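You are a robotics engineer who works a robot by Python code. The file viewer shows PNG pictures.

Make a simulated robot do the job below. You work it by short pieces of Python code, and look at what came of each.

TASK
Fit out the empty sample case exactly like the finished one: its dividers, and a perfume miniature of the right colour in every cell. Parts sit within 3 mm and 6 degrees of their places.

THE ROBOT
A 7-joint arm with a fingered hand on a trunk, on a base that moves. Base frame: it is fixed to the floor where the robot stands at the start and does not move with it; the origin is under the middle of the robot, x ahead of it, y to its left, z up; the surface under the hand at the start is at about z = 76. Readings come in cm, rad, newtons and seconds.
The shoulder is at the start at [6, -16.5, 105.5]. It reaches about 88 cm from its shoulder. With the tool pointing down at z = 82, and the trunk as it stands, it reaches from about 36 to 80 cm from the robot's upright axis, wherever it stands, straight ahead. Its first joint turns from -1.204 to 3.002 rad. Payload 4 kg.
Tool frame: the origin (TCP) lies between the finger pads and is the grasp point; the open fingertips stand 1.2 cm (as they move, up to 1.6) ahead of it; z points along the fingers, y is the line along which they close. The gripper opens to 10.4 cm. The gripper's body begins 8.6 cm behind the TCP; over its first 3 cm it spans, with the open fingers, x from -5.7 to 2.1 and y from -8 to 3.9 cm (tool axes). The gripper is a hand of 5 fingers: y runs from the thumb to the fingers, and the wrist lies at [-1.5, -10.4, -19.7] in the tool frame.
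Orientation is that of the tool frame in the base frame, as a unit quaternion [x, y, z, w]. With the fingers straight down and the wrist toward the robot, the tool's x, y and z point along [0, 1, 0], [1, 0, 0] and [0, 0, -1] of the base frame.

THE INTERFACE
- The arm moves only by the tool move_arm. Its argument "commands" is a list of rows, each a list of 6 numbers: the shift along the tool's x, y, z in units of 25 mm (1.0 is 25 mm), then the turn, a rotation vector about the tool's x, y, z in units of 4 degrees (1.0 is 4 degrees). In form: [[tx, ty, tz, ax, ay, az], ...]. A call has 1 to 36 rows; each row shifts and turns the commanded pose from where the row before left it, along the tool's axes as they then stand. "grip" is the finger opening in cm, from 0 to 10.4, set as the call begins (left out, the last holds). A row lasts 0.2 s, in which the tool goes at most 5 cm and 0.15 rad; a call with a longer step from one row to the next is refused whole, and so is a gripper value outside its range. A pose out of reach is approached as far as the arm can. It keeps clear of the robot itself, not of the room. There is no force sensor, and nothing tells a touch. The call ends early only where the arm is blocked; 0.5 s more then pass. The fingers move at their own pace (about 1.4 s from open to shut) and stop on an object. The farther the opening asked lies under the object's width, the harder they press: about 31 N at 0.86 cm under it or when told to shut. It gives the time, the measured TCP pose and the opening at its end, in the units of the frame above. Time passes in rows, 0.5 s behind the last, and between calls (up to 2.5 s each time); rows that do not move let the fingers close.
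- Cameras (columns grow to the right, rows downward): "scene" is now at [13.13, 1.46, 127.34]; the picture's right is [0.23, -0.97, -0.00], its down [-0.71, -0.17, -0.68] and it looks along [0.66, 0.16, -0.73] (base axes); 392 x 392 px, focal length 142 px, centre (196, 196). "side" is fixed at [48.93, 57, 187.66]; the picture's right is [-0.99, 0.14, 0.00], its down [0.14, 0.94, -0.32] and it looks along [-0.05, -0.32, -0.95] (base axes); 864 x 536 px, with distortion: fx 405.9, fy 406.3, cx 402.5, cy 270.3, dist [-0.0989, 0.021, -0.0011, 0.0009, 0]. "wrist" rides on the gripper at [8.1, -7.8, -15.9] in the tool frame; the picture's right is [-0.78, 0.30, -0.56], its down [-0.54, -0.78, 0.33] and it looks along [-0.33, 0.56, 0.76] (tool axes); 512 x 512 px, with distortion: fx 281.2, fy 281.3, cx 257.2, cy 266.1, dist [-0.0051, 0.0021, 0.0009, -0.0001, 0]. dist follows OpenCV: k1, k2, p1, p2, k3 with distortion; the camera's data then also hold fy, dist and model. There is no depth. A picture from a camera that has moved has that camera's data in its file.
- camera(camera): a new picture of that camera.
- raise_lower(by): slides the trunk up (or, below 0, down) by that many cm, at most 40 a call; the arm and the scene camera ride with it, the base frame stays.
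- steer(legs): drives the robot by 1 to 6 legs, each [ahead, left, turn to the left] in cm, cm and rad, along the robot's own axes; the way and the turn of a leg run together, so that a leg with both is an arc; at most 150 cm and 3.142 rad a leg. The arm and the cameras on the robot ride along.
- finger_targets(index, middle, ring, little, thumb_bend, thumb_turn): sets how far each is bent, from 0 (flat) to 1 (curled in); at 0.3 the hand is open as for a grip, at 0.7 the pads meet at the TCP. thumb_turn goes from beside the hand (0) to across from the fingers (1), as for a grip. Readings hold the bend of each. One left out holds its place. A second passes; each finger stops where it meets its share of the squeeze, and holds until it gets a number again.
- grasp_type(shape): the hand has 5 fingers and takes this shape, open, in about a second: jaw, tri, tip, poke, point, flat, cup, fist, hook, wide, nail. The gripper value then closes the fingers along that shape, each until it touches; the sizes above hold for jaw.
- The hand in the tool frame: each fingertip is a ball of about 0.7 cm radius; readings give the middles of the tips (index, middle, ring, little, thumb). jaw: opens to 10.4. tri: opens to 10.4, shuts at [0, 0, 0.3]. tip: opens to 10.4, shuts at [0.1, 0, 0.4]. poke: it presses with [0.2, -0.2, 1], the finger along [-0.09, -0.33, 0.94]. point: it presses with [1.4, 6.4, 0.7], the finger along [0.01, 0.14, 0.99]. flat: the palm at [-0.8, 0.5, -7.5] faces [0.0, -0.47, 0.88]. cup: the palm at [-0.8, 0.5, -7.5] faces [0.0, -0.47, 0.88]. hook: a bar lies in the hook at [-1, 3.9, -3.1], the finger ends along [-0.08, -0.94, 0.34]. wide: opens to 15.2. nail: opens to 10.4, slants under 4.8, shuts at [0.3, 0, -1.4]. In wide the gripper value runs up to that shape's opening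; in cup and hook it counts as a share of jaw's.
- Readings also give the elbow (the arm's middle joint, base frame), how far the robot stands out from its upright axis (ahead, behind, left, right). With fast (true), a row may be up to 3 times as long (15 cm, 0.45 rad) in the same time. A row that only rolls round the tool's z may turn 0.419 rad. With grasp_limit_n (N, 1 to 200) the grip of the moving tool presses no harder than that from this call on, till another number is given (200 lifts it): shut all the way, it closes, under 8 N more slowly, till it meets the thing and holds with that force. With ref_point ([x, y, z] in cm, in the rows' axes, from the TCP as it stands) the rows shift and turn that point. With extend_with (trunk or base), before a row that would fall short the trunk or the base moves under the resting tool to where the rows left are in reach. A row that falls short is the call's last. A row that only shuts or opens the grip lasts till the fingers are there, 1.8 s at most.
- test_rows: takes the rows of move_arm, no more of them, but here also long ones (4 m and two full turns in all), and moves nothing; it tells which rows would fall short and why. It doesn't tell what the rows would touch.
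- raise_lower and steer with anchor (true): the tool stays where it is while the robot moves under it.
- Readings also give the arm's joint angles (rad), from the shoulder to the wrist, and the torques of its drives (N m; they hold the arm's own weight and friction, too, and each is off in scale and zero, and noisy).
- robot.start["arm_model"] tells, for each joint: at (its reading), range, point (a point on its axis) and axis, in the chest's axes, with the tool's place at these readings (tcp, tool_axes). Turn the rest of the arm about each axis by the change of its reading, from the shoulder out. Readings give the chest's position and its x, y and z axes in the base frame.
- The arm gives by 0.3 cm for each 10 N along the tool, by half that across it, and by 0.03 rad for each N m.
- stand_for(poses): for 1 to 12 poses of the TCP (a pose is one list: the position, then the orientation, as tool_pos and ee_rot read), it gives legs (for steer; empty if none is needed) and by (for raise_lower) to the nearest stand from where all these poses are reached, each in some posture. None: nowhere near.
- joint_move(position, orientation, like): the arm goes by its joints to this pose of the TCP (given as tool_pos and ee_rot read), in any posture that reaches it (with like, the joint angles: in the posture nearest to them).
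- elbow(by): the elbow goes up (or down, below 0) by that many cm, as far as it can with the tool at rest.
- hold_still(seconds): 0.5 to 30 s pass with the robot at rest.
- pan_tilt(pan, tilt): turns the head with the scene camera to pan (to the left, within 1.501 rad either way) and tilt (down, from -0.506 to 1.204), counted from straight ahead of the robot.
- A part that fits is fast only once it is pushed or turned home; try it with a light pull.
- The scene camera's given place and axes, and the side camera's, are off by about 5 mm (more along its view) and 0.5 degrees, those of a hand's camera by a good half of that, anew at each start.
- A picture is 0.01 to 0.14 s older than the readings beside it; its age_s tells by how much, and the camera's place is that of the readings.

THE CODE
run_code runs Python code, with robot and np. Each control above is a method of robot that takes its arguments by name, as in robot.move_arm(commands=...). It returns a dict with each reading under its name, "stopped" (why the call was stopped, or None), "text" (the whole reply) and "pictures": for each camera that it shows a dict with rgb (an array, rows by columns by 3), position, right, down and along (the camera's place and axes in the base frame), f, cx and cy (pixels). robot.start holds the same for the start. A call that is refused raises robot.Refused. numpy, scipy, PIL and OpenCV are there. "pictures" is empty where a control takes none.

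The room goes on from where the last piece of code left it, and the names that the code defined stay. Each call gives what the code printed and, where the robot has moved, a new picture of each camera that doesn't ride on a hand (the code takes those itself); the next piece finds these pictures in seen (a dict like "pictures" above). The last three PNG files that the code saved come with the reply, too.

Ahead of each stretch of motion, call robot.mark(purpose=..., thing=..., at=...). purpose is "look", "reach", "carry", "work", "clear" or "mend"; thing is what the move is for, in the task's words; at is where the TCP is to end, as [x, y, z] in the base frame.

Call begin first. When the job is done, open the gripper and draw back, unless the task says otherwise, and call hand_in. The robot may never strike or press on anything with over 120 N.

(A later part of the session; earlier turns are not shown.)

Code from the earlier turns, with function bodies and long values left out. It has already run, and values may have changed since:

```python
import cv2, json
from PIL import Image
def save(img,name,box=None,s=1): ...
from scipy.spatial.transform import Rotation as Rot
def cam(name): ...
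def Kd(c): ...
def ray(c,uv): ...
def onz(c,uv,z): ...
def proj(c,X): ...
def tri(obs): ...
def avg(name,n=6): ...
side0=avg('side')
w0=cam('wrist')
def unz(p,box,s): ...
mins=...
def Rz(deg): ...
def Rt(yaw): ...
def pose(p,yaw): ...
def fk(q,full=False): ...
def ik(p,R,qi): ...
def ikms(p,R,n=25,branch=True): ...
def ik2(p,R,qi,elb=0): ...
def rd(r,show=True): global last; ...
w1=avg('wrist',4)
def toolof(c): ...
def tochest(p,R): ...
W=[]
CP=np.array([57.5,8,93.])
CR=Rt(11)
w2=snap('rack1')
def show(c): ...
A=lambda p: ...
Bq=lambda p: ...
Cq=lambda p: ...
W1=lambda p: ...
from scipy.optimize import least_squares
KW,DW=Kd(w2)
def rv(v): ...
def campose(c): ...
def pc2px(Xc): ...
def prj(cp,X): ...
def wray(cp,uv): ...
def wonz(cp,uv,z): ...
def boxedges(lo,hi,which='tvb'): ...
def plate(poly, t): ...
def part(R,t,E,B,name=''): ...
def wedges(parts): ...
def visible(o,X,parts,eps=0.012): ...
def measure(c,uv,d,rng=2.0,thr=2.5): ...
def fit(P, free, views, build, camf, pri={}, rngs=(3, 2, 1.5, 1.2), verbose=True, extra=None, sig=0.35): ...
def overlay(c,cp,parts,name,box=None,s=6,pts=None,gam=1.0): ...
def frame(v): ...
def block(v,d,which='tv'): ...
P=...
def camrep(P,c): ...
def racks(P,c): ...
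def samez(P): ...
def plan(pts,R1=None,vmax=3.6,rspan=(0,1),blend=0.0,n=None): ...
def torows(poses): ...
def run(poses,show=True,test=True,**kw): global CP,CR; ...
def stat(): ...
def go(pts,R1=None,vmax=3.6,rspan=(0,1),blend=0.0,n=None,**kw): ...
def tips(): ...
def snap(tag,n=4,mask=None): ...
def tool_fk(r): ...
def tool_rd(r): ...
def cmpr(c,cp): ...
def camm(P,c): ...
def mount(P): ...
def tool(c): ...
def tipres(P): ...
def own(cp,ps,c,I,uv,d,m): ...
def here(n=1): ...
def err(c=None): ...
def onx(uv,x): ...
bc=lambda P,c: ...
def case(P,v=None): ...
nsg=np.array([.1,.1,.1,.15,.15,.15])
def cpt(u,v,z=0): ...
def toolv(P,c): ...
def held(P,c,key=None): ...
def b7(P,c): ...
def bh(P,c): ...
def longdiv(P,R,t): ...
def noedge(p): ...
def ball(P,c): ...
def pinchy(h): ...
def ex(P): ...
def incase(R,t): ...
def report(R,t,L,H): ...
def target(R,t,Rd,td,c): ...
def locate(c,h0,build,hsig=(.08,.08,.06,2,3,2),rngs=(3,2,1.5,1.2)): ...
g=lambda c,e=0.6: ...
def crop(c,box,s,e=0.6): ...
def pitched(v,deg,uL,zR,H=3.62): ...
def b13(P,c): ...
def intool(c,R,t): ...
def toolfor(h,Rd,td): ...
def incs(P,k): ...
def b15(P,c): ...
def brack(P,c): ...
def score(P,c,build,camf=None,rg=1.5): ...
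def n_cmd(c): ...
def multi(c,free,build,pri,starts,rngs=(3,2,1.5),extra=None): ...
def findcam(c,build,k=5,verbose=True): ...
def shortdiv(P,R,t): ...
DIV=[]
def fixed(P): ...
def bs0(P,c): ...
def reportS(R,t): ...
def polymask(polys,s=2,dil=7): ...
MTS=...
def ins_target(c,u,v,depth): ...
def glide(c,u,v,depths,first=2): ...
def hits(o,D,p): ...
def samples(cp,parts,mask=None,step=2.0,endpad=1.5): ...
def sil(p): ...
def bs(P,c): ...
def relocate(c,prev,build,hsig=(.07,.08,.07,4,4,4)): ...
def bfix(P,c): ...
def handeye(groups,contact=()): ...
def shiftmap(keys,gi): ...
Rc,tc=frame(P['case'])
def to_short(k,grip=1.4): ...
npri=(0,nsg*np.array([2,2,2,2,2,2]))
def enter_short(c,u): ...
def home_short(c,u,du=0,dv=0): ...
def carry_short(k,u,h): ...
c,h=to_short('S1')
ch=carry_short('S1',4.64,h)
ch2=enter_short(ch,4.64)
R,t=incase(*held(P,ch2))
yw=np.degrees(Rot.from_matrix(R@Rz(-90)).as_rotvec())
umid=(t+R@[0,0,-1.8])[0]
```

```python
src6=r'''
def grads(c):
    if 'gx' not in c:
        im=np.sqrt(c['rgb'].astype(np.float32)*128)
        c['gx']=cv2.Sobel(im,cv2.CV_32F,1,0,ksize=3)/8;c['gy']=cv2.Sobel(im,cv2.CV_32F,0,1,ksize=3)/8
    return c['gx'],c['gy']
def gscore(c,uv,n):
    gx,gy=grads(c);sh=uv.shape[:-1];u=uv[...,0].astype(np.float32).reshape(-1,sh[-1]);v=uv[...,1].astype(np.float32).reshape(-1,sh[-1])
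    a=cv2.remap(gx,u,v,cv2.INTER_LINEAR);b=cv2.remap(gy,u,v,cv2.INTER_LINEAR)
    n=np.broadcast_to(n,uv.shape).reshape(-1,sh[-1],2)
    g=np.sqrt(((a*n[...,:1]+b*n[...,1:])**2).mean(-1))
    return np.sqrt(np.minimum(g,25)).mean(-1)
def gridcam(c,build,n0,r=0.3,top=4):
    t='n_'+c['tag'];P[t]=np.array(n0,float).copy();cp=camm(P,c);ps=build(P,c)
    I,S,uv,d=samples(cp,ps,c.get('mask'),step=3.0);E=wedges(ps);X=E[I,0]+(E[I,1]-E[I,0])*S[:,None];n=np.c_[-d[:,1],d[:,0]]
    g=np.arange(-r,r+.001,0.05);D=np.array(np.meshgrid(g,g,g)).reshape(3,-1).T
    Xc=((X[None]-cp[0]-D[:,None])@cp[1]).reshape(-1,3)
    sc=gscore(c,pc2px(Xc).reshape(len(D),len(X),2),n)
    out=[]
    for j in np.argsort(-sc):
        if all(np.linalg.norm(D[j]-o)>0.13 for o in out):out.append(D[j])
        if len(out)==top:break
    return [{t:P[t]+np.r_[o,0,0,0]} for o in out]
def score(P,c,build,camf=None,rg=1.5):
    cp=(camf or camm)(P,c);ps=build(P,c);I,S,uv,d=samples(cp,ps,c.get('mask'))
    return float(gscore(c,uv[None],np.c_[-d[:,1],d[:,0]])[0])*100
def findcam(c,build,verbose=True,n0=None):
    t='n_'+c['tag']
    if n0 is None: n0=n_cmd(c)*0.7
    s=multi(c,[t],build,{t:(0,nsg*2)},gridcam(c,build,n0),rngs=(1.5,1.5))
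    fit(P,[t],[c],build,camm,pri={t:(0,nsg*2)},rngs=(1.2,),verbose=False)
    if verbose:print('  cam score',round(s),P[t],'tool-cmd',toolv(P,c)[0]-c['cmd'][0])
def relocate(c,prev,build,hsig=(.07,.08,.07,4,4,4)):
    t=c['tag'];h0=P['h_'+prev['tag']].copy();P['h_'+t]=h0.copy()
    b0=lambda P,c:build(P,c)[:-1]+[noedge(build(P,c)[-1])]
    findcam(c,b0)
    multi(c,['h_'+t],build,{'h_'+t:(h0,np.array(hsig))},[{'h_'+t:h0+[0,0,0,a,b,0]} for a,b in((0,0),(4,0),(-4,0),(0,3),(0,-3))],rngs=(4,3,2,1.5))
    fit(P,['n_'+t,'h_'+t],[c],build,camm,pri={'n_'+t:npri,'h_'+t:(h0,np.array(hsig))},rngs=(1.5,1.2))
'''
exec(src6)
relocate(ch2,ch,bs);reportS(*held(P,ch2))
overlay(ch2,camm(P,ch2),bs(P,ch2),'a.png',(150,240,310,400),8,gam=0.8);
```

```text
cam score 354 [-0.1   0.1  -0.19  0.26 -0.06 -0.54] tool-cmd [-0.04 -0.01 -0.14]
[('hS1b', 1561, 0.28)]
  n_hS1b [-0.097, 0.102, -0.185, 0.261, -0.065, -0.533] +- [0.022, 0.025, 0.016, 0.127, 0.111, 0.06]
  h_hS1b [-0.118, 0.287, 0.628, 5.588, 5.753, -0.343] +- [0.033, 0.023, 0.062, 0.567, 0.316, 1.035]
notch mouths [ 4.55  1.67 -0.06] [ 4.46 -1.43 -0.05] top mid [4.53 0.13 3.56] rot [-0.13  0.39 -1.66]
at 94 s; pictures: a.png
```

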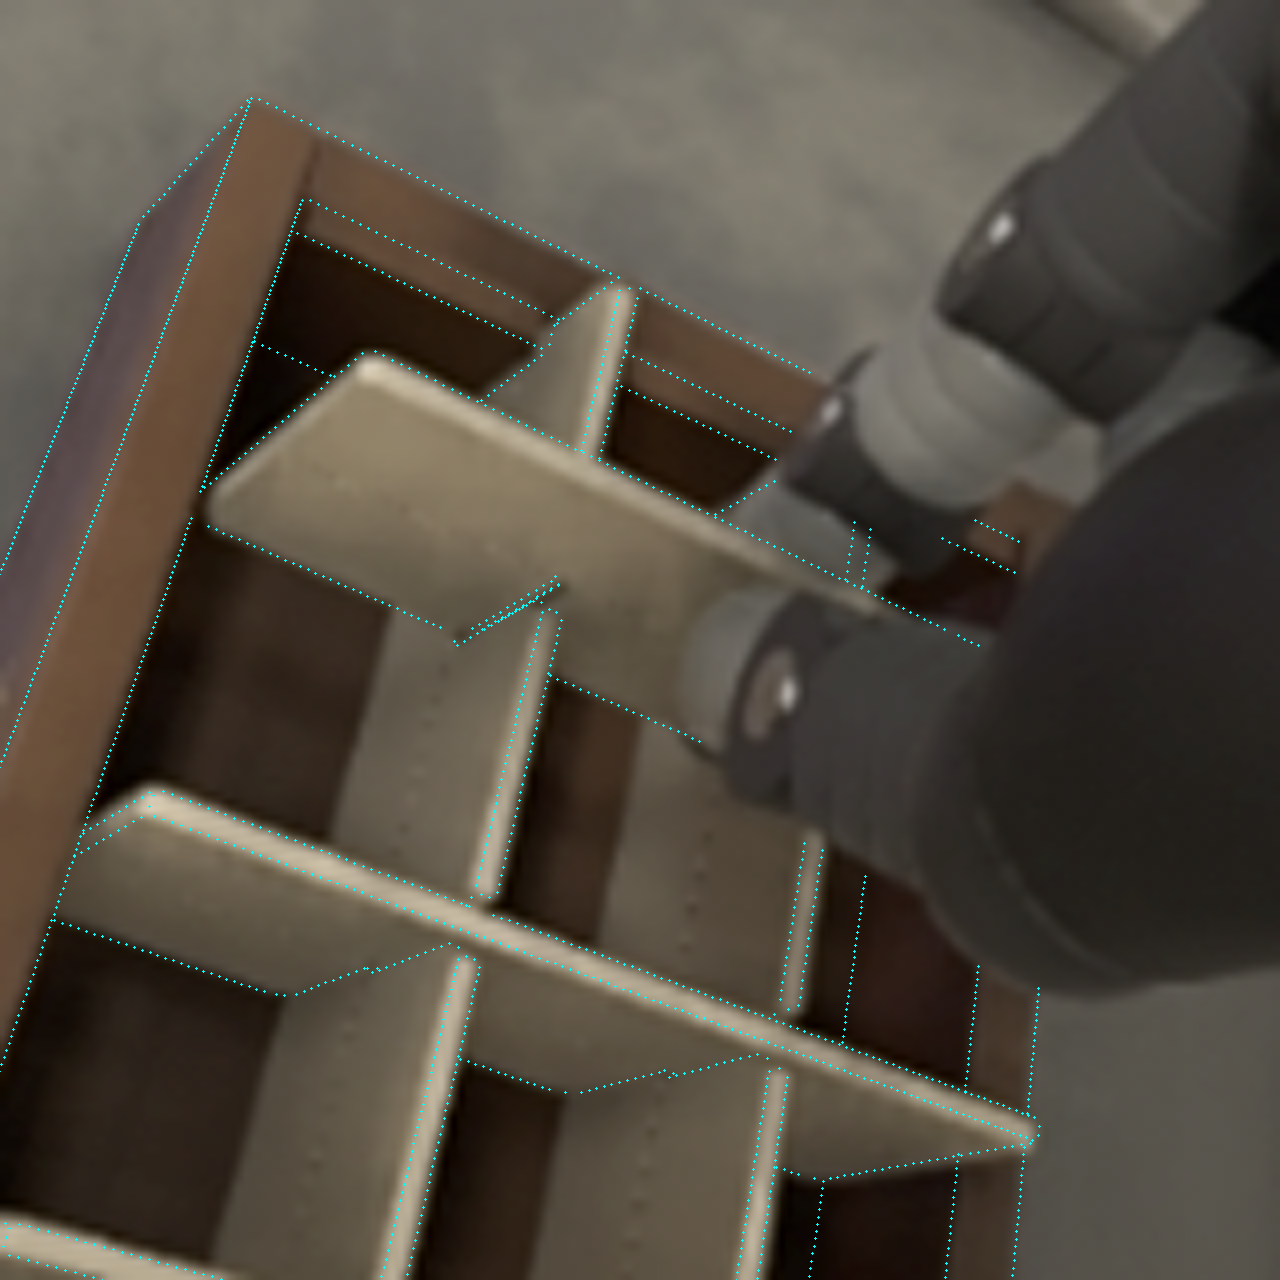

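```python
R,t=incase(*held(P,ch2));dz=t[2]-1.32+0.12
d=Rc@np.array([0.11,-0.03,0])
run([(CP+d+[0,0,-z],CR) for z in(0.08,0.3,0.7,1.25,1.8,dz-0.12,dz)])
ch3=snap('hS1c',mask=MTS);relocate(ch3,ch2,bs);reportS(*held(P,ch3))
overlay(ch3,camm(P,ch3),bs(P,ch3),'a.png',(150,240,310,400),8,gam=0.8);
```

```text
t 95.4 cmd [ 52.21 -13.78  80.18] dev [ 0.1  -0.05 -0.01] drot [0.39 0.07 0.15] open 0.0 stop None q [0.909, 1.515, -1.072, 1.71, 2.234, -1.166, -1.344] chest z 105.79
  cam score 344 [-0.18 -0.    0.04  0.02  0.3   0.68] tool-cmd [-0.16 -0.09  0.1 ]
[('hS1c', 1571, 0.3)]
  n_hS1c [-0.183, -0.002, 0.044, 0.018, 0.29, 0.672] +- [0.018, 0.02, 0.014, 0.11, 0.1, 0.058]
  h_hS1c [-0.271, 0.263, 0.558, 4.731, 2.965, 1.435] +- [0.035, 0.036, 0.063, 1.187, 0.57, 2.402]
notch mouths [ 4.65  1.66 -2.31] [ 4.54 -1.43 -2.21] top mid [4.44 0.23 1.36] rot [-1.75 -2.45 -1.87]
at 95 s; pictures: scene, side, a.png
```

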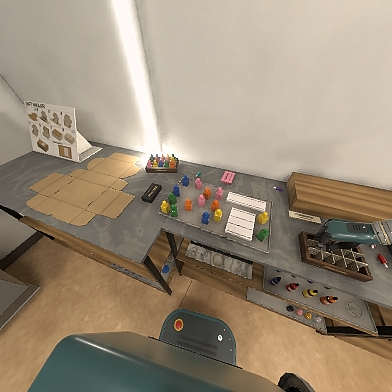

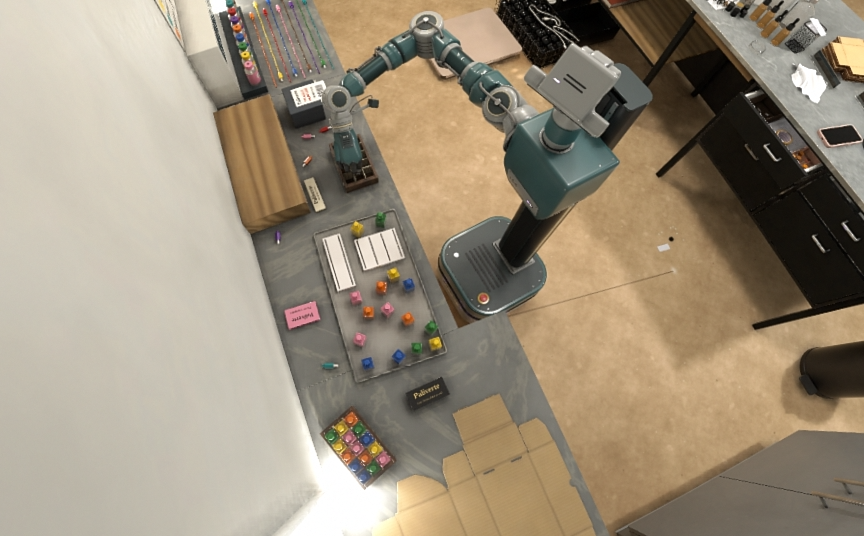

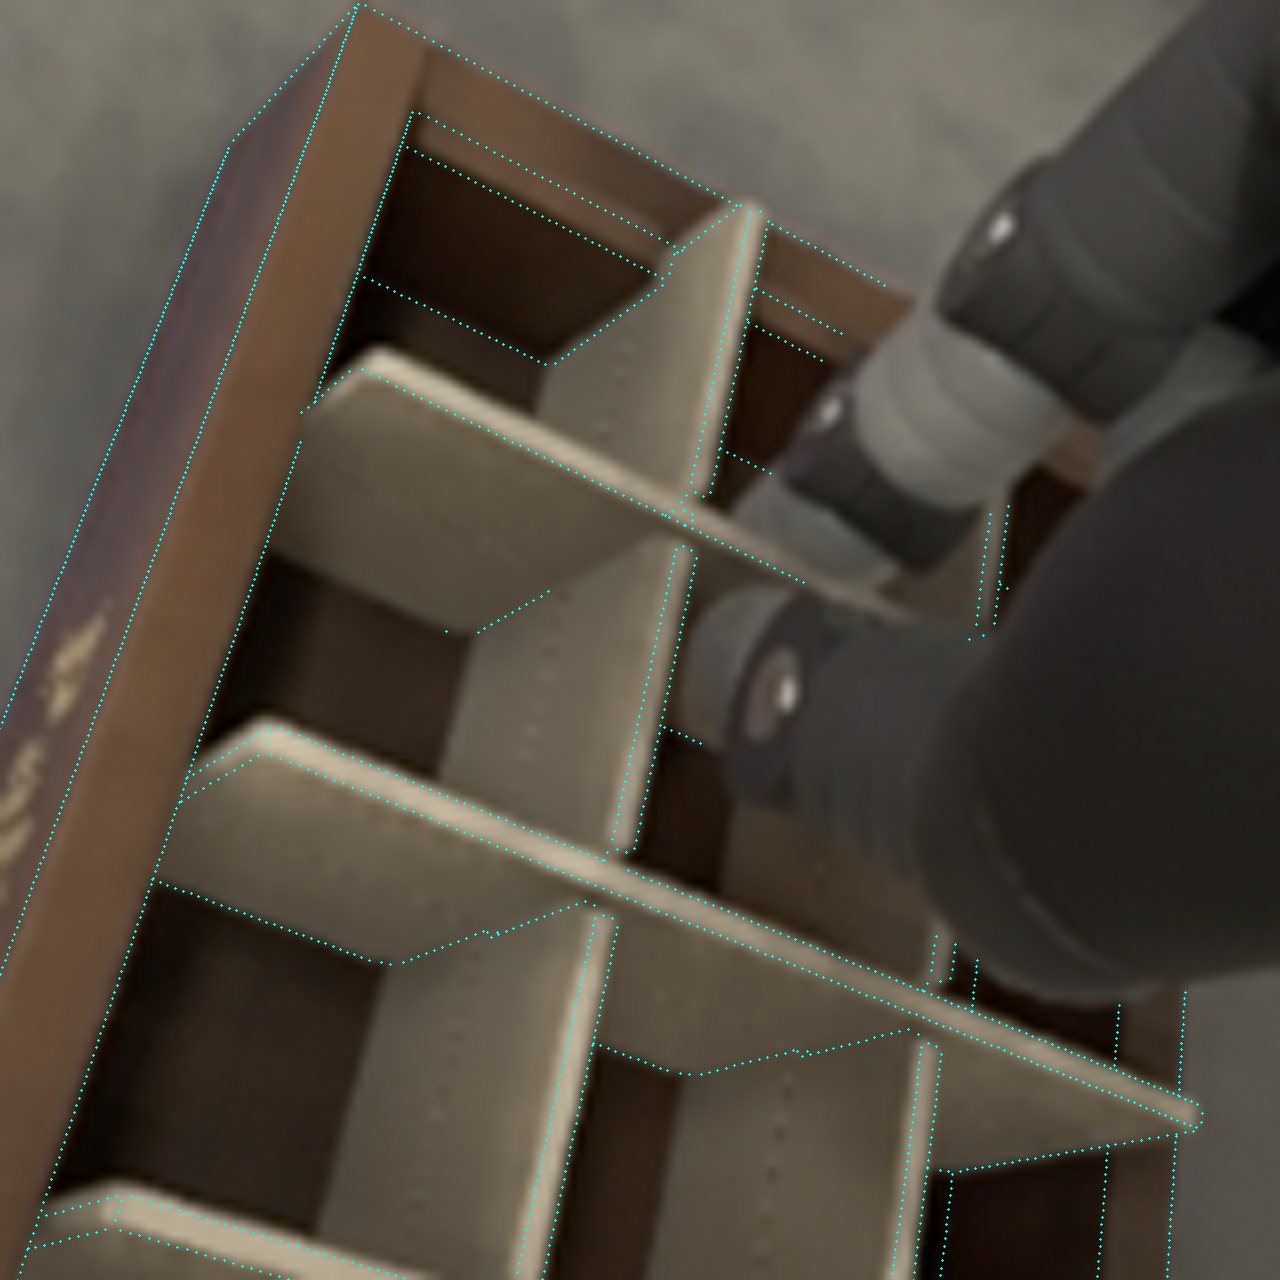

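```python
P['D4']=np.array([4.63,0,1.32,88.8,0,0]);DIV.append('D4')
WV={c['tag']:c for c in W};WV.update(w0=w0,w1=w1,w2=w2)
print(list(WV))
save(np.hstack([crop(WV['w4'],(20,150,120,260),7,0.85),crop(WV['w4'],(260,400,360,510),7,0.85)]),'a.png')
save(crop(WV['w22'],(250,30,430,210),7,0.85),'b.png')
save(WV['hS1c']['rgb'],'c.png',None,2)
```

```text
['w2', 'w3', 'w4', 'w5', 'w6', 'w7', 'w8', 'w9', 'w10', 'w11', 'w12', 'w13', 'w14', 'w15', 'w16', 'w17', 'w18', 'w19', 'w20', 'w21', 'w22', 'w23', 'w24', 'w25', 'gS3', 'hS3', 'hS3b', 'hS3bc', 'gS2', 'hS2', 'hS2b', 'hS2bc', 'gS1', 'hS1', 'hS1b', 'hS1c', 'w0', 'w1']
at 95 s; pictures: a.png, b.png, c.png
```

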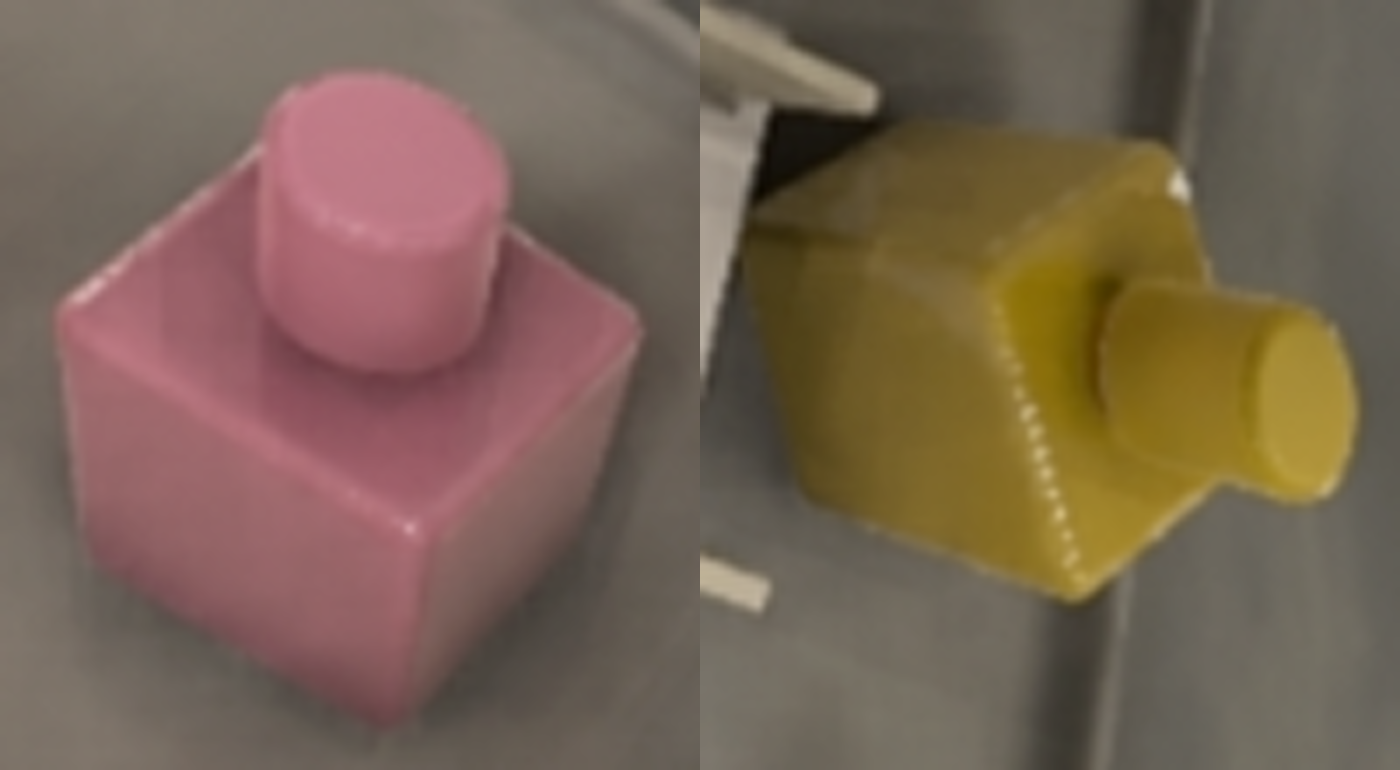

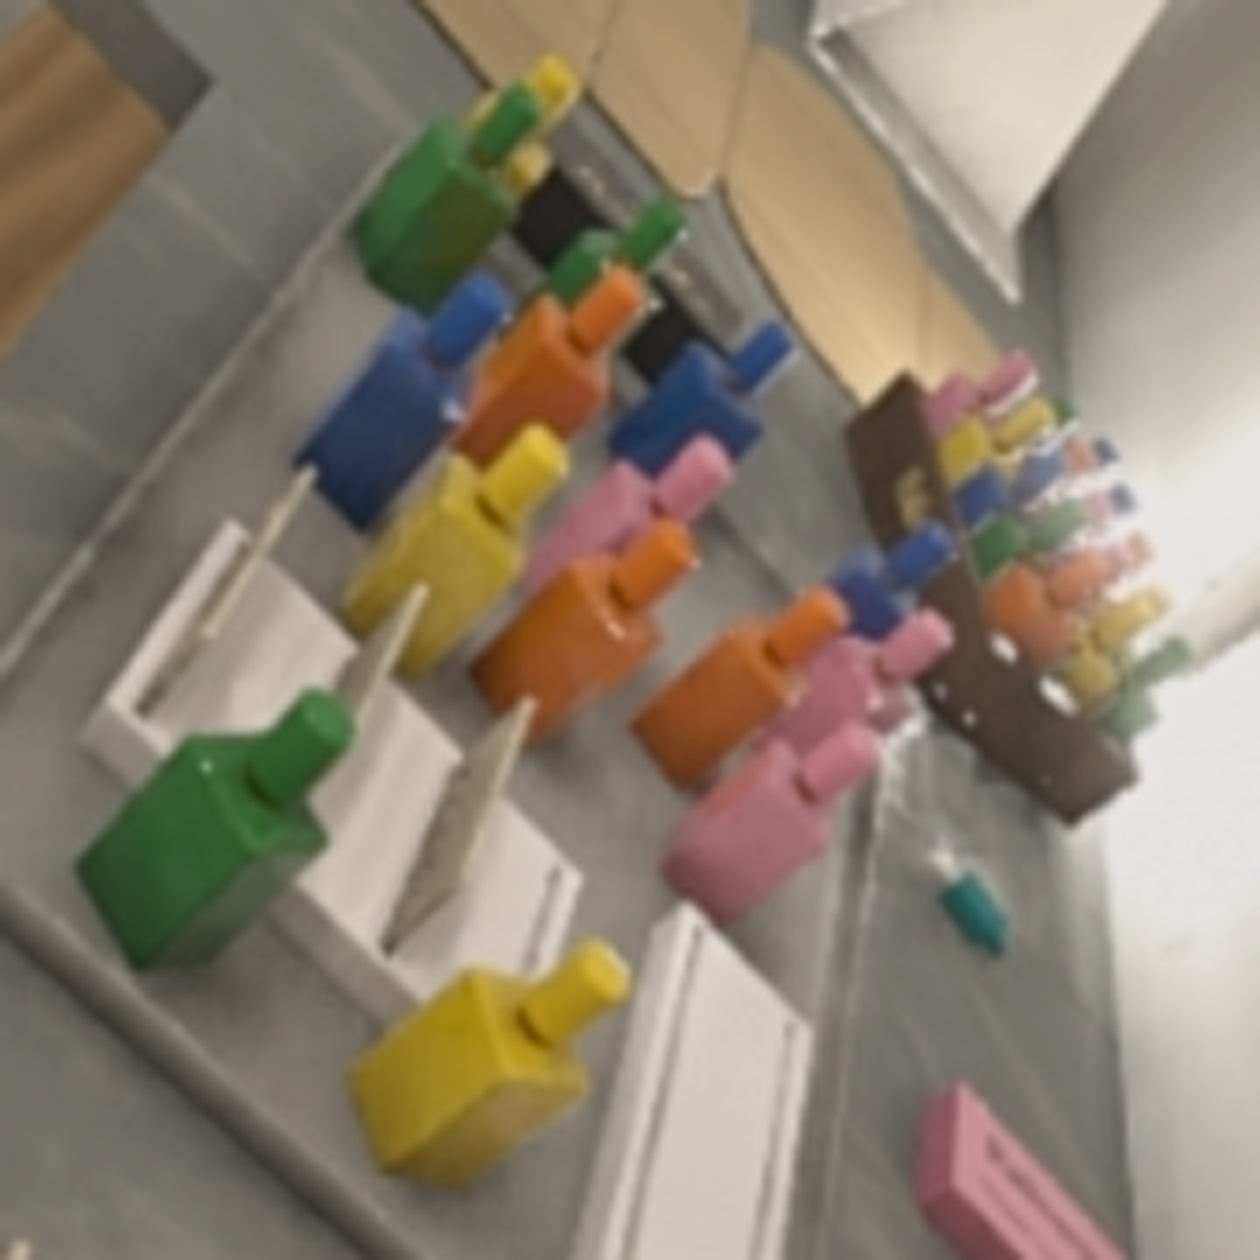

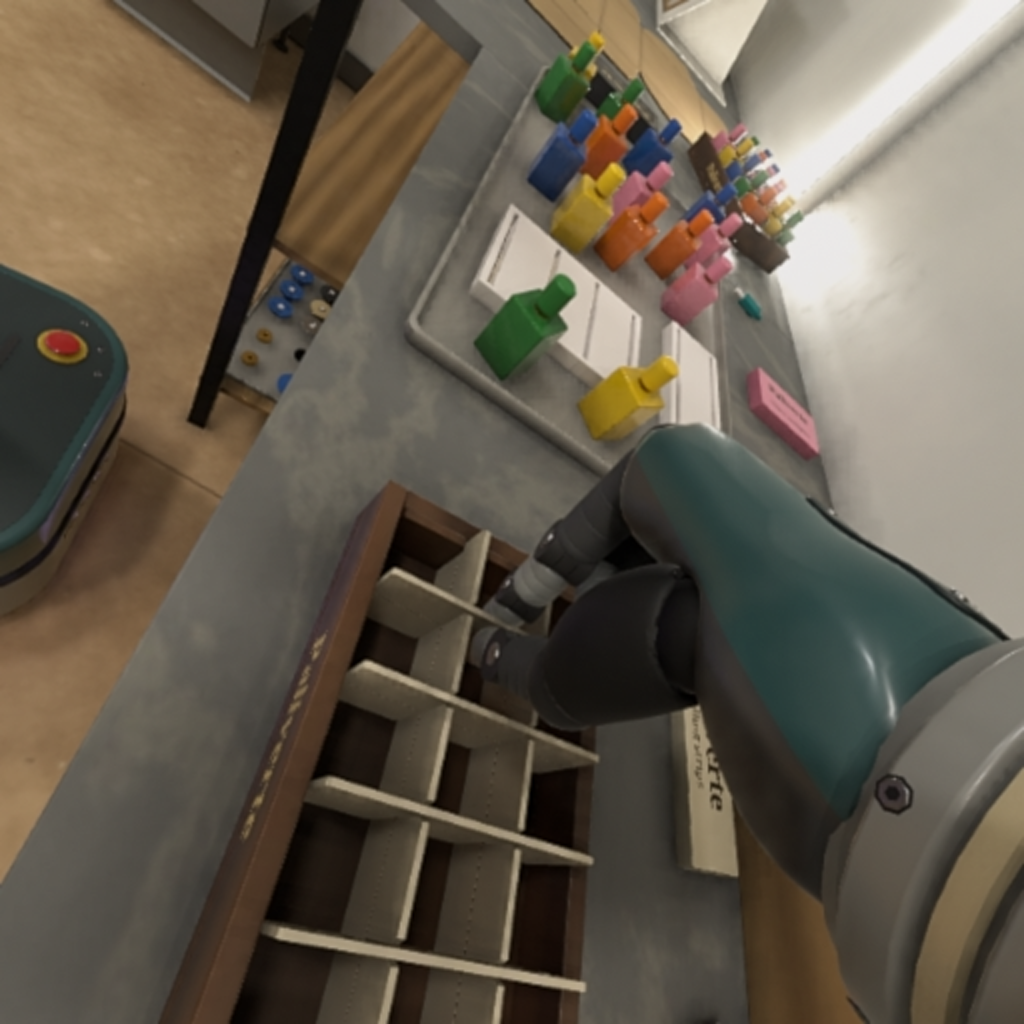

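```python
src7=r'''
COL={'P':(190,105,125),'Y':(185,155,30),'G':(40,100,40),'O':(195,90,30),'B':(40,70,140)}
def cvec(k):
    c=np.array(COL[k[0]],float);b=np.array([1,.94,.82]);b/=np.linalg.norm(b);w=c-b*(c@b);return w/np.linalg.norm(w)
def feat(c,k):
    key='F'+k[0]
    if key not in c: c[key]=(c['rgb'].astype(np.float32)@cvec(k).astype(np.float32))
    return c[key]
_sp=np.array([(np.cos(a)*np.cos(e),np.sin(a)*np.cos(e),np.sin(e)) for a in np.radians([0,22.5,45,67.5,90]) for e in np.radians([0,22.5,45,67.5])]+[(0,0,1)])
def bverts(BD):
    """origin: middle of the cap's top; BD: side, body height, total height, cap radius, cap length, rounding"""
    a,hb,ht,rc,lc,r=BD;Vb=[]
    for sx in(-1,1):
        for sy in(-1,1):
            for sz in(-1,1):
                Vb.append((np.array([a/2-r,a/2-r,hb/2-r])+r*_sp)*[sx,sy,sz]+[0,0,-ht+hb/2])
    an=np.arange(36)*np.pi/18;r2=0.1;Vc=[]
    for e in np.radians([0,30,60,90]):
        rr=rc-r2+r2*np.cos(e)
        Vc.append(np.c_[rr*np.cos(an),rr*np.sin(an),np.full(36,-r2+r2*np.sin(e))])
        Vc.append(np.c_[rr*np.cos(an),rr*np.sin(an),np.full(36,-lc+r2-r2*np.sin(e))])
    return np.concatenate(Vb),np.concatenate(Vc)
def hull(cp,R,t,Vl):
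    uv=prj(cp,Vl@R.T+t);ix=cv2.convexHull(uv.astype(np.float32),returnPoints=False).ravel()
    return ix,uv[ix]
def inside(poly,uv,margin=0.0):
    e=np.roll(poly,-1,0)-poly;L=np.linalg.norm(e,axis=1);ok=L>1e-6;e=e[ok]/L[ok,None];p=poly[ok]
    n=np.c_[e[:,1],-e[:,0]];n*=np.sign(((p-poly.mean(0))*n).sum(1))[:,None]
    return (((uv[:,None]-p[None])*n[None]).sum(-1)).max(1)<margin
def contour(cp,R,t,BD,step=1.5):
    Vb,Vc=bverts(BD);out=[];H=[]
    for s,Vl in enumerate((Vb,Vc)):
        ix,h=hull(cp,R,t,Vl);H.append(h);e=np.roll(h,-1,0)-h;L=np.linalg.norm(e,axis=1);cs=np.r_[0,np.cumsum(L)]
        ss=np.arange(step/2,cs[-1],step);j=np.searchsorted(cs,ss,side='right')-1;f=(ss-cs[j])/L[j]
        d=e[j]/L[j,None];uv=h[j]+e[j]*f[:,None];n=np.c_[d[:,1],-d[:,0]];n*=np.sign(((uv-h.mean(0))*n).sum(1))[:,None]
        off=0 if s==0 else len(Vb)
        out.append((ix[j]+off,np.roll(ix,-1)[j]+off,f,uv,n))
    keep=[~inside(H[1],out[0][3],1.5),~inside(H[0],out[1][3],1.0)]
    return [np.concatenate([out[s][k][keep[s]] for s in(0,1)]) for k in range(5)],H
def bsamples(c,cp,R,t,BD,k,occ=(),others=()):
    (i0,i1,f,uv,n),H=contour(cp,R,t,BD)
    ok=(uv>4).all(1)&(uv<507).all(1)
    if c.get('mask') is not None:
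        ii=np.clip(uv.round().astype(int),0,511);ok&=~c['mask'][ii[:,1],ii[:,0]]
    V=np.concatenate(bverts(BD));X=(V[i0]+(V[i1]-V[i0])*f[:,None])@R.T+t
    if len(occ): ok&=visible(cp[0],X,occ)
    for k2,R2,t2 in others:
        if np.linalg.norm(t2-t)>14 or ((t2-cp[0])@cp[1][:,2])<5:continue
        front=np.linalg.norm((t2-cp[0])[:2])<np.linalg.norm((t-cp[0])[:2])
        for Vl,top in zip(bverts(BD),(t2[2]-(BD[2]-BD[1]),t2[2])):
            ins=inside(hull(cp,R2,t2,Vl)[1],uv,1.5)
            if k2[0]==k[0]:ok&=~ins
            elif front:ok&=~(ins&(X[:,2]<top))
    return i0[ok],i1[ok],f[ok],uv[ok],n[ok]
def bmeasure(c,k,uv,n,rg):
    im=feat(c,k);o=np.arange(-rg-1,rg+1.01,0.25);d=np.c_[-n[:,1],n[:,0]];tt=np.array([-.7,0,.7])
    Q=(uv[:,None,None,:]+o[None,:,None,None]*n[:,None,None,:]+tt[None,None,:,None]*d[:,None,None,:]).astype(np.float32).reshape(len(uv),-1,2)
    pr=cv2.remap(im,Q[...,0],Q[...,1],cv2.INTER_CUBIC).reshape(len(uv),len(o),3).mean(2)
    g=pr[:,:-4]-pr[:,4:];oo=o[2:-2]
    pk=np.zeros_like(g,bool);pk[:,1:-1]=(g[:,1:-1]>g[:,:-2])&(g[:,1:-1]>=g[:,2:])
    sc=np.where(pk,g*np.exp(-0.5*(oo/(0.9*rg))**2),0);j=np.clip(sc.argmax(1),1,len(oo)-2);r=np.arange(len(uv))
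    y0,y1,y2=g[r,j-1],g[r,j],g[r,j+1];off=oo[j]+0.125*(y0-y2)/np.minimum(y0-2*y1+y2,-1e-6)
    return uv+off[:,None]*n,np.minimum(y1/10,1),(sc.max(1)>0)&(y1>2.5),off
def bfit(x0,items,prior,rngs=(4,3,2,1.5,1.2),sig=0.4):
    """items: list of (c,cp,k,fn,occ,others); fn(x)->(R,t,BD); prior(x)->residuals"""
    x=np.array(x0,float)
    for rg in rngs:
        ms=[]
        for c,cp,k,fn,occ,others in items:
            i0,i1,f,uv,n=bsamples(c,cp,*fn(x),k,occ,others)
            if len(f)<3: ms.append(None);continue
            m,w,ok,off=bmeasure(c,k,uv,n,rg);ms.append((i0[ok],i1[ok],f[ok],m[ok],n[ok],w[ok],len(f)))
        def res(x,info=False):
            out=[]
            for (c,cp,k,fn,_,_),m in zip(items,ms):
                if m is None or len(m[0])==0:continue
                R,t,BD=fn(x);V=np.concatenate(bverts(BD));i0,i1,f,mm,n,w,N=m
                e=((prj(cp,(V[i0]+(V[i1]-V[i0])*f[:,None])@R.T+t)-mm)*n).sum(1)
                if info: out.append((c['tag'],N,round(float((w*np.exp(-.5*(e/.5)**2)).sum()),1),round(float(np.median(np.abs(e))),2)));continue
                s=max(sig,rg/4);out.append(0.5*w*np.sign(e)*np.sqrt(np.log1p((e/s)**2)))
            return out if info else np.concatenate(out+[prior(x)])
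        r=least_squares(res,x,x_scale='jac',max_nfev=15);x=r.x
    sd=np.sqrt(np.abs(np.diag(np.linalg.pinv(r.jac.T@r.jac))))
    return x,sd,res(x,True)
def bover(c,cp,poses,BD,name,box=None,s=8,gam=0.8,parts=None):
    pts=np.concatenate([contour(cp,R,t,BD,1.0)[0][3] for R,t in poses])
    if box is None:
        lo=np.clip(pts.min(0)-15,0,500).astype(int);hi=np.clip(pts.max(0)+15,10,512).astype(int);box=(lo[0],lo[1],hi[0],hi[1]);s=max(2,min(12,int(1100/max(hi-lo))))
    im=overlay(c,cp,parts,None,box,s,gam=gam) if parts else crop(c,box,s,gam).copy()
    for p in pts:
        q=(p-box[:2]+.5)*s-.5;cv2.circle(im,(int(round(q[0])),int(round(q[1]))),1 if s>4 else 0,(255,255,255),-1)
    if name:Image.fromarray(im).save(name)
    return im
'''
exec(src7)
def bview(t):
    def b(P,c):
        ps=[block(P['RL'],P['RLd']),block(P['RS'],P['RSd'])]
        left={'gS3':['S1','S2','S3'],'gS2':['S1','S2'],'gS1':['S1']}.get(t,['S1','S2','S3','S4'])
        ps+=[shortdiv(P,*frame(P[k])) for k in left]
        if t in('w1','w2','w3','w4'):ps+=[noedge(longdiv(P,*frame(P[k]))) for k in('Lf','Lb')]
        if t in('w6','w13'):ps+=[noedge(longdiv(P,*frame(P['Lb2'])))]
        return ps
    return b
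WV['w2']['cmd']=(np.array([57.5,8,93.]),Rt(11))
for t in('w1','w2','w3','w4','w6','w13','w20','gS3','gS2','gS1'):
    c=WV[t];print(t,end='')
    if t=='w1':
        multi(c,['n_w1'],bview(t),{'n_w1':(0,nsg*2)},gridcam(c,bview(t),np.zeros(6)),rngs=(1.5,1.5,1.2));print(P['n_w1'])
    else: findcam(c,bview(t))
ZT=76.68
BD=np.array([2.6,3.7,6.0,0.65,2.0,0.1])
def upr(x,y,yaw,BD,z0=None): return Rz(yaw),np.array([x,y,(ZT if z0 is None else z0)+BD[2]])
init={'P1':(57.0,26.1,8),'Y1':(54.6,5.4,35),'G1':(47.2,3.4,-20)}
ims=[]
for t,k in(('w4','P1'),('w4','Y1'),('w2','G1')):
    c=WV[t];im=bover(c,camm(P,c),[upr(*init[k],BD)],BD,None);ims.append(cv2.resize(im,(460,460)))
save(np.hstack(ims),'a.png')
```

```text
w1[ 0.04  0.12 -0.04 -0.   -0.03 -0.18]
w2  cam score 392 [ 0.09  0.03  0.02 -0.01  0.11 -0.01] tool-cmd [0.09 0.01 0.05]
w3  cam score 373 [ 0.09  0.01 -0.04 -0.01  0.08 -0.08] tool-cmd [ 0.01  0.01 -0.07]
w4  cam score 366 [-0.01  0.11  0.07 -0.06  0.03 -0.19] tool-cmd [-0.01 -0.11  0.02]
w6  cam score 376 [ 0.09  0.13 -0.14  0.09  0.19 -0.11] tool-cmd [-0.02 -0.07  0.03]
w13  cam score 401 [-0.09 -0.   -0.01  0.03 -0.21 -0.04] tool-cmd [-0.1   0.07 -0.11]
w20  cam score 359 [-0.    0.06  0.09  0.1   0.59  0.03] tool-cmd [-0.   -0.05  0.05]
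gS3  cam score 342 [ 0.3   0.22  0.03  0.07  0.69 -0.14] tool-cmd [ 0.08 -0.    0.13]
gS2  cam score 299 [ 0.2   0.08  0.17 -0.06  0.71 -0.3 ] tool-cmd [ 0.15  0.07 -0.03]
gS1  cam score 322 [ 0.02  0.12  0.05  0.18  0.08 -0.23] tool-cmd [ 0.04 -0.07  0.  ]
at 95 s; pictures: a.png
```

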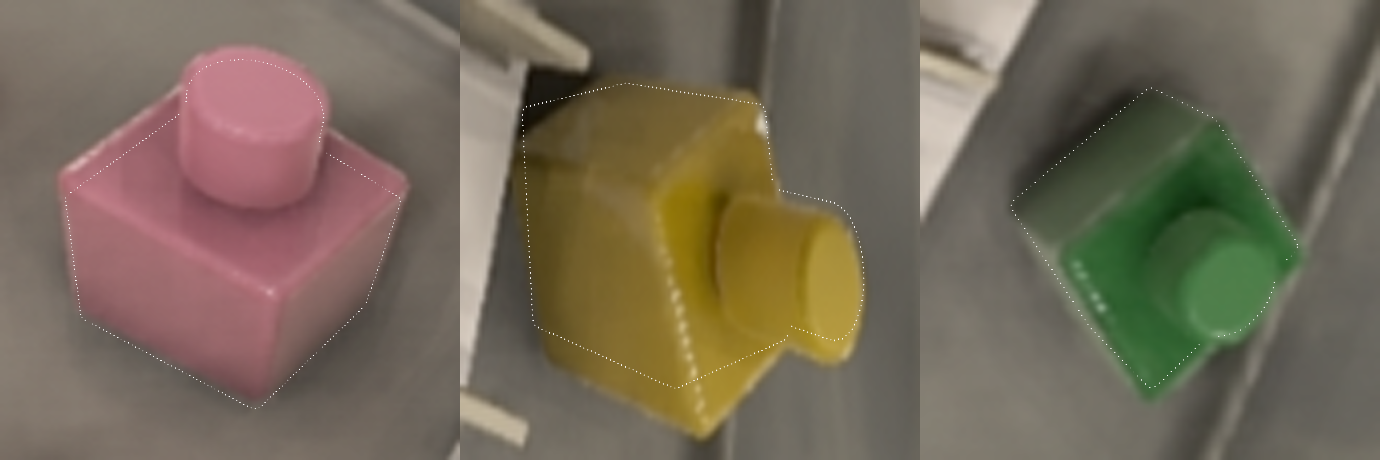

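```python
names=['P1','Y1','G1'];vw={'P1':['w1','w2','w3','w4','w6','w13','w20'],'Y1':['w1','w2','w3','w4','w6','w13'],'G1':['w1','w2','w20','gS3']}
init['Y1']=(54.5,5.4,48)
for k in names:
    it=[(WV[t],camm(P,WV[t]),k,lambda x:(*upr(*x,BD),BD),(),()) for t in vw[k]]
    init[k],sd,inf=bfit(init[k],it,lambda x:np.zeros(0),rngs=(6,5,4,3,2))
    print(k,init[k],inf)
def mk(i): return lambda x:(*upr(*x[3*i:3*i+3],np.r_[x[9:13],2.0,x[14]],x[13]),np.r_[x[9:13],2.0,x[14]])
it=[(WV[t],camm(P,WV[t]),k,mk(i),(),()) for i,k in enumerate(names) for t in vw[k]]
x,sd,inf=bfit(np.r_[init['P1'],init['Y1'],init['G1'],2.6,3.7,6.0,0.65,ZT,0.1],it,lambda x:np.array([(x[14]-0.1)/0.03]),rngs=(3,3,2,1.5,1.2))
print(np.round(x,3).tolist(),np.round(sd,3).tolist(),inf)
ims=[]
for t,i in(('w4',0),('w4',1),('w20',2)):
    c=WV[t];R,tt,B=mk(i)(x);im=bover(c,camm(P,c),[(R,tt)],B,None);ims.append(cv2.resize(im,(480,480)))
save(np.hstack(ims),'a.png')
```

```text
P1 [57.11 26.24  6.45] [('w1', 72, 41.3, 0.37), ('w2', 87, 40.2, 0.52), ('w3', 125, 41.7, 0.67), ('w4', 176, 52.2, 0.66), ('w6', 115, 49.9, 0.64), ('w13', 116, 19.4, 1.2), ('w20', 138, 52.2, 0.57)]
Y1 [54.42  5.38 51.41] [('w1', 52, 28.7, 0.45), ('w2', 80, 40.6, 0.48), ('w3', 129, 67.1, 0.39), ('w4', 164, 77.8, 0.4), ('w6', 110, 57.8, 0.34), ('w13', 68, 19.9, 0.64)]
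G1 [ 47.19   3.32 -20.52] [('w1', 64, 15.4, 0.78), ('w2', 100, 30.1, 0.44), ('w20', 106, 23.1, 0.52), ('gS3', 155, 29.6, 0.69)]
[57.091, 26.187, 8.278, 54.414, 5.431, 50.147, 47.149, 3.392, -20.887, 2.678, 3.956, 5.952, 0.683, 76.748, 0.143] [0.007, 0.007, 0.312, 0.005, 0.012, 0.419, 0.008, 0.014, 0.722, 0.013, 0.022, 0.021, 0.007, 0.023, 0.022] [('w1', 71, 47.9, 0.31), ('w2', 82, 58.2, 0.16), ('w3', 128, 82.6, 0.25), ('w4', 176, 108.7, 0.26), ('w6', 114, 72.6, 0.21), ('w13', 110, 54.2, 0.43), ('w20', 140, 99.5, 0.15), ('w1', 54, 34.0, 0.31), ('w2', 82, 50.8, 0.27), ('w3', 130, 103.0, 0.15), ('w4', 165, 129.3, 0.17), ('w6', 111, 82.4, 0.18), ('w13', 70, 46.4, 0.14), ('w1', 66, 23.7, 0.26), ('w2', 101, 41.9, 0.18), ('w20', 106, 37.8, 0.17), ('gS3', 156, 65.0, 0.26)]
at 95 s; pictures: a.png
```

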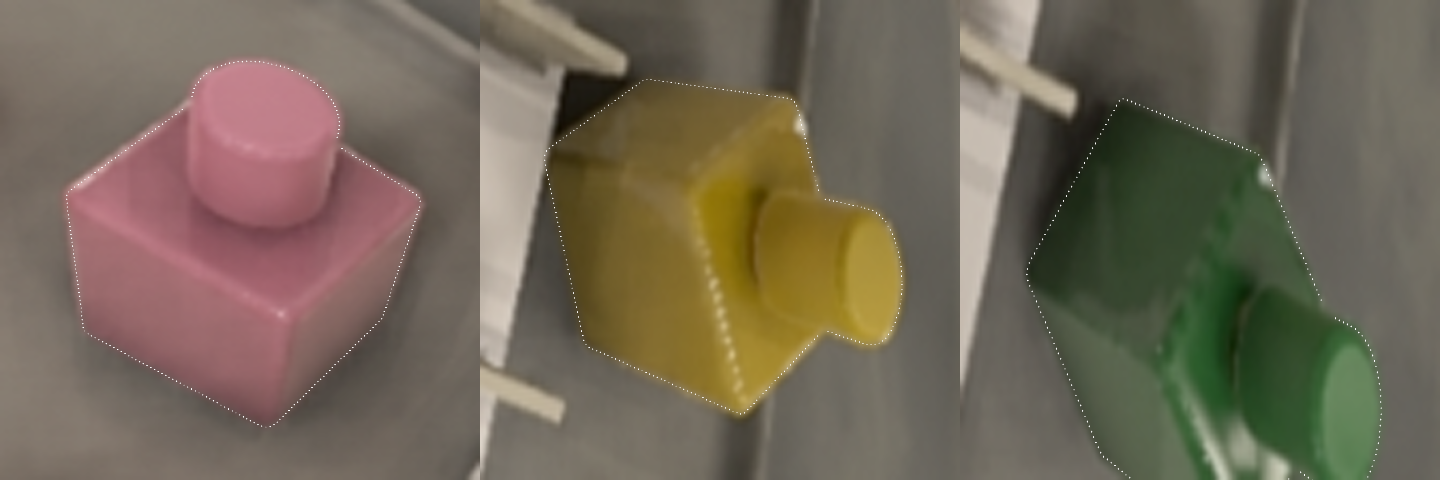

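```python
BD=np.array([2.68,3.97,5.96,0.685,1.8,0.14]);ZT=76.74
MIN={'P1':x[0:3].copy(),'Y1':x[3:6].copy(),'G1':x[6:9].copy()}
KWr,DWr=KW.copy(),DW.copy()
side0['tag']='side0';side0['mask']=None
KW,DW=Kd(side0)
try:
    P['sc']=np.zeros(6)
    def cams(P,c):
        o,R=campose(c);v=P['sc'];return o+v[:3],rv(v[3:]/100)@R
    # rough shift from the three known caps
    obs=np.array([unz(mins[k][0],(290,190),6) for k in MIN]);Xk=np.array([[*MIN[k][:2],ZT+BD[2]] for k in MIN])
    r=least_squares(lambda v:np.r_[((prj(cams({'sc':v},side0),Xk)-obs)/0.4).ravel(),v/np.array([.5,.5,.8,.9,.9,.9])],np.zeros(6));P['sc']=r.x;print(r.x)
    bside=lambda P,c:[case(P),block(P['RL'],P['RLd']),block(P['RS'],P['RSd'])]
    fit(P,['sc'],[side0],bside,cams,pri={'sc':(0,np.array([.5,.5,.8,.9,.9,.9]))},rngs=(1.5,1.2,1.0),extra=lambda P:((prj(cams(P,side0),Xk)-obs)/0.4).ravel())
    cs_=cams(P,side0);MS={}
    for k in mins:
        p=cs_[0]+0;D=wray(cs_,unz(mins[k][0],(290,190),6))[0];p=cs_[0]+D*(ZT+BD[2]-cs_[0][2])/D[2]
        best=None
        for y0 in(0,22,45,67):
            xx,sd,inf=bfit([p[0],p[1],y0],[(side0,cs_,k,lambda x:(*upr(*x,BD),BD),(),())],lambda x:np.zeros(0),rngs=(2,1.5,1.2,1.0))
            if best is None or inf[0][2]/inf[0][1]>best[0]:best=(inf[0][2]/inf[0][1],xx,sd)
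        MS[k]=best[1];MS[k][2]%=90;print(k,MS[k],round(best[0],2),best[2],MIN.get(k))
    bover(side0,cs_,[upr(*MS[k],BD) for k in MS],BD,'a.png',(340,205,450,375),8,1.0)
finally: KW,DW=KWr.copy(),DWr.copy()
```

```text
[-0.07 -0.04 -0.07 -0.08  0.39  0.04]
[('side0', 297, 0.14)]
  sc [-0.003, -0.068, 0.525, 0.234, 0.318, -0.391] +- [0.408, 0.28, 0.341, 0.305, 0.362, 0.126]
Y1 [54.47  5.44 46.47] 0.77 [0.08 0.12 7.61] [54.41  5.43 50.15]
G1 [47.25  3.46 75.47] 0.43 [0.12 0.29 7.56] [ 47.15   3.39 -20.89]
Y2 [45.87 21.08 12.53] 0.67 [0.08 0.12 4.63] None
B1 [42.   24.63  7.3 ] 0.48 [0.09 0.18 6.5 ] None
O1 [49.72 24.24 75.62] 0.76 [0.07 0.12 4.9 ] None
P1 [57.19 26.06  8.39] 0.82 [0.06 0.13 3.74] [57.09 26.19  8.28]
O2 [54.22 30.39 85.74] 0.7 [0.08 0.1  5.1 ] None
P2 [49.   30.32 29.69] 0.67 [0.08 0.11 5.46] None
O3 [43.69 33.66 21.59] 0.58 [0.09 0.09 5.48] None
G2 [37.93 37.57 43.8 ] 0.5 [0.11 0.11 5.19] None
P3 [57.53 37.66 66.21] 0.73 [0.08 0.09 4.64] None
Y3 [37.31 41.65  9.41] 0.66 [0.08 0.09 4.65] None
G3 [42.68 42.45 80.08] 0.58 [0.08 0.11 4.86] None
B2 [47.78 43.74 37.52] 0.87 [0.07 0.07 3.93] None
B3 [56.11 44.36  3.39] 0.74 [0.07 0.1  4.34] None
at 95 s; pictures: a.png
```

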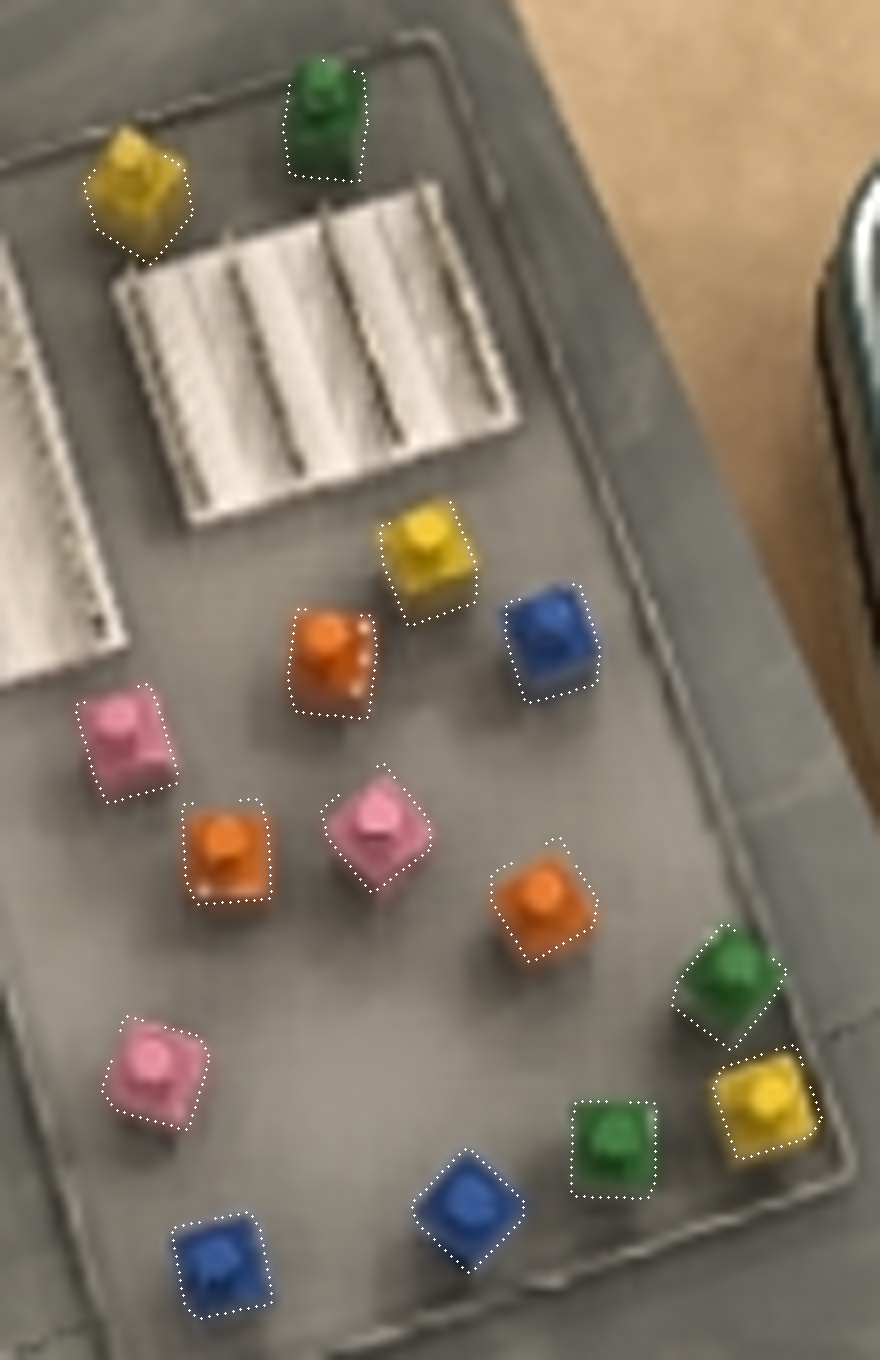

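```python
KW,DW=Kd(side0)
for k in mins:
    D=wray(cs_,unz(mins[k][0],(290,190),6))[0];p=cs_[0]+D*(ZT+BD[2]-cs_[0][2])/D[2]
    if k not in MIN: MIN[k]=np.array([p[0],p[1],MS[k][2]])
    print(k,p[:2]-MS[k][:2],end='; ')
KW,DW=KWr.copy(),DWr.copy()
TRAY=set(MIN)
def others(k): return [(j,*upr(*MIN[j],BD)) for j in TRAY if j!=k]
def refine(k,views,sp=0.2,sy=5,verbose=True,rngs=(4,3,2,1.5,1.2)):
    x0=MIN[k].copy();it=[]
    for c in views:
        cp=camm(P,c);R,t=upr(*x0,BD)
        if (t-cp[0])@cp[1][:,2]<8:continue
        if len(bsamples(c,cp,R,t,BD,k,(),others(k))[0])>30: it.append((c,cp,k,lambda x:(*upr(*x,BD),BD),(),others(k)))
    if not it: return
    x,sd,inf=bfit(x0,it,lambda x:(x-x0)/[sp,sp,sy],rngs=rngs)
    if verbose:print(k,x,'moved',x-x0,sd,inf)
    MIN[k]=x
print()
for k in('Y2','O1','B1','O2','P2','O3','P3'): refine(k,[WV[t] for t in('w20','gS3','gS2','gS1','w4','w13')])
ims=[bover(WV[t],camm(P,WV[t]),[upr(*MIN[k],BD) for k in('Y2','O1','B1','O2','P2','O3','P3','P1')],BD,None,(0,0,220,400),3) for t in('gS3','gS1')]
save(np.hstack(ims),'a.png')
```

```text
Y1 [-0.07 -0.03]; G1 [-0.22  0.1 ]; Y2 [-0.1   0.07]; B1 [0.07 0.11]; O1 [0.12 0.12]; P1 [-0.06  0.25]; O2 [-0.03  0.45]; P2 [-0.11  0.38]; O3 [0.14 0.44]; G2 [0.05 0.07]; P3 [-0.07  0.09]; Y3 [0.29 0.23]; G3 [ 0.02 -0.03]; B2 [-0.06  0.15]; B3 [-0.07  0.34]; 
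Y2 [45.87 21.14 16.26] moved [ 0.1  -0.01  3.73] [0.   0.   0.19] [('w20', 136, 109.2, 0.24), ('gS3', 155, 119.4, 0.3), ('gS2', 151, 129.3, 0.15), ('gS1', 147, 79.4, 0.39)]
O1 [49.71 24.37 75.99] moved [-0.14  0.01  0.37] [0.   0.   0.29] [('w20', 155, 108.4, 0.22), ('gS3', 160, 122.1, 0.21), ('gS2', 138, 118.8, 0.13), ('gS1', 122, 69.7, 0.52), ('w4', 37, 18.8, 0.55)]
B1 [41.97 24.7  13.68] moved [-0.1  -0.04  6.37] [0.01 0.01 0.62] [('gS2', 109, 2.1, 1.16), ('gS1', 179, 104.8, 0.24)]
O2 [54.11 30.92 82.53] moved [-0.09  0.08 -3.21] [0.   0.   0.37] [('w20', 109, 91.5, 0.15), ('gS3', 196, 166.8, 0.18), ('gS2', 170, 151.1, 0.14), ('gS1', 133, 93.3, 0.39)]
P2 [48.89 30.91 30.13] moved [0.01 0.21 0.44] [0.01 0.01 0.36] [('gS3', 64, 23.9, 0.4), ('gS2', 144, 90.0, 0.31), ('gS1', 177, 89.0, 0.43)]
P3 [57.35 37.89 61.11] moved [-0.11  0.14 -5.11] [0.02 0.01 1.06] [('gS3', 55, 50.4, 0.1), ('gS2', 58, 49.4, 0.14)]
at 95 s; pictures: a.png
```

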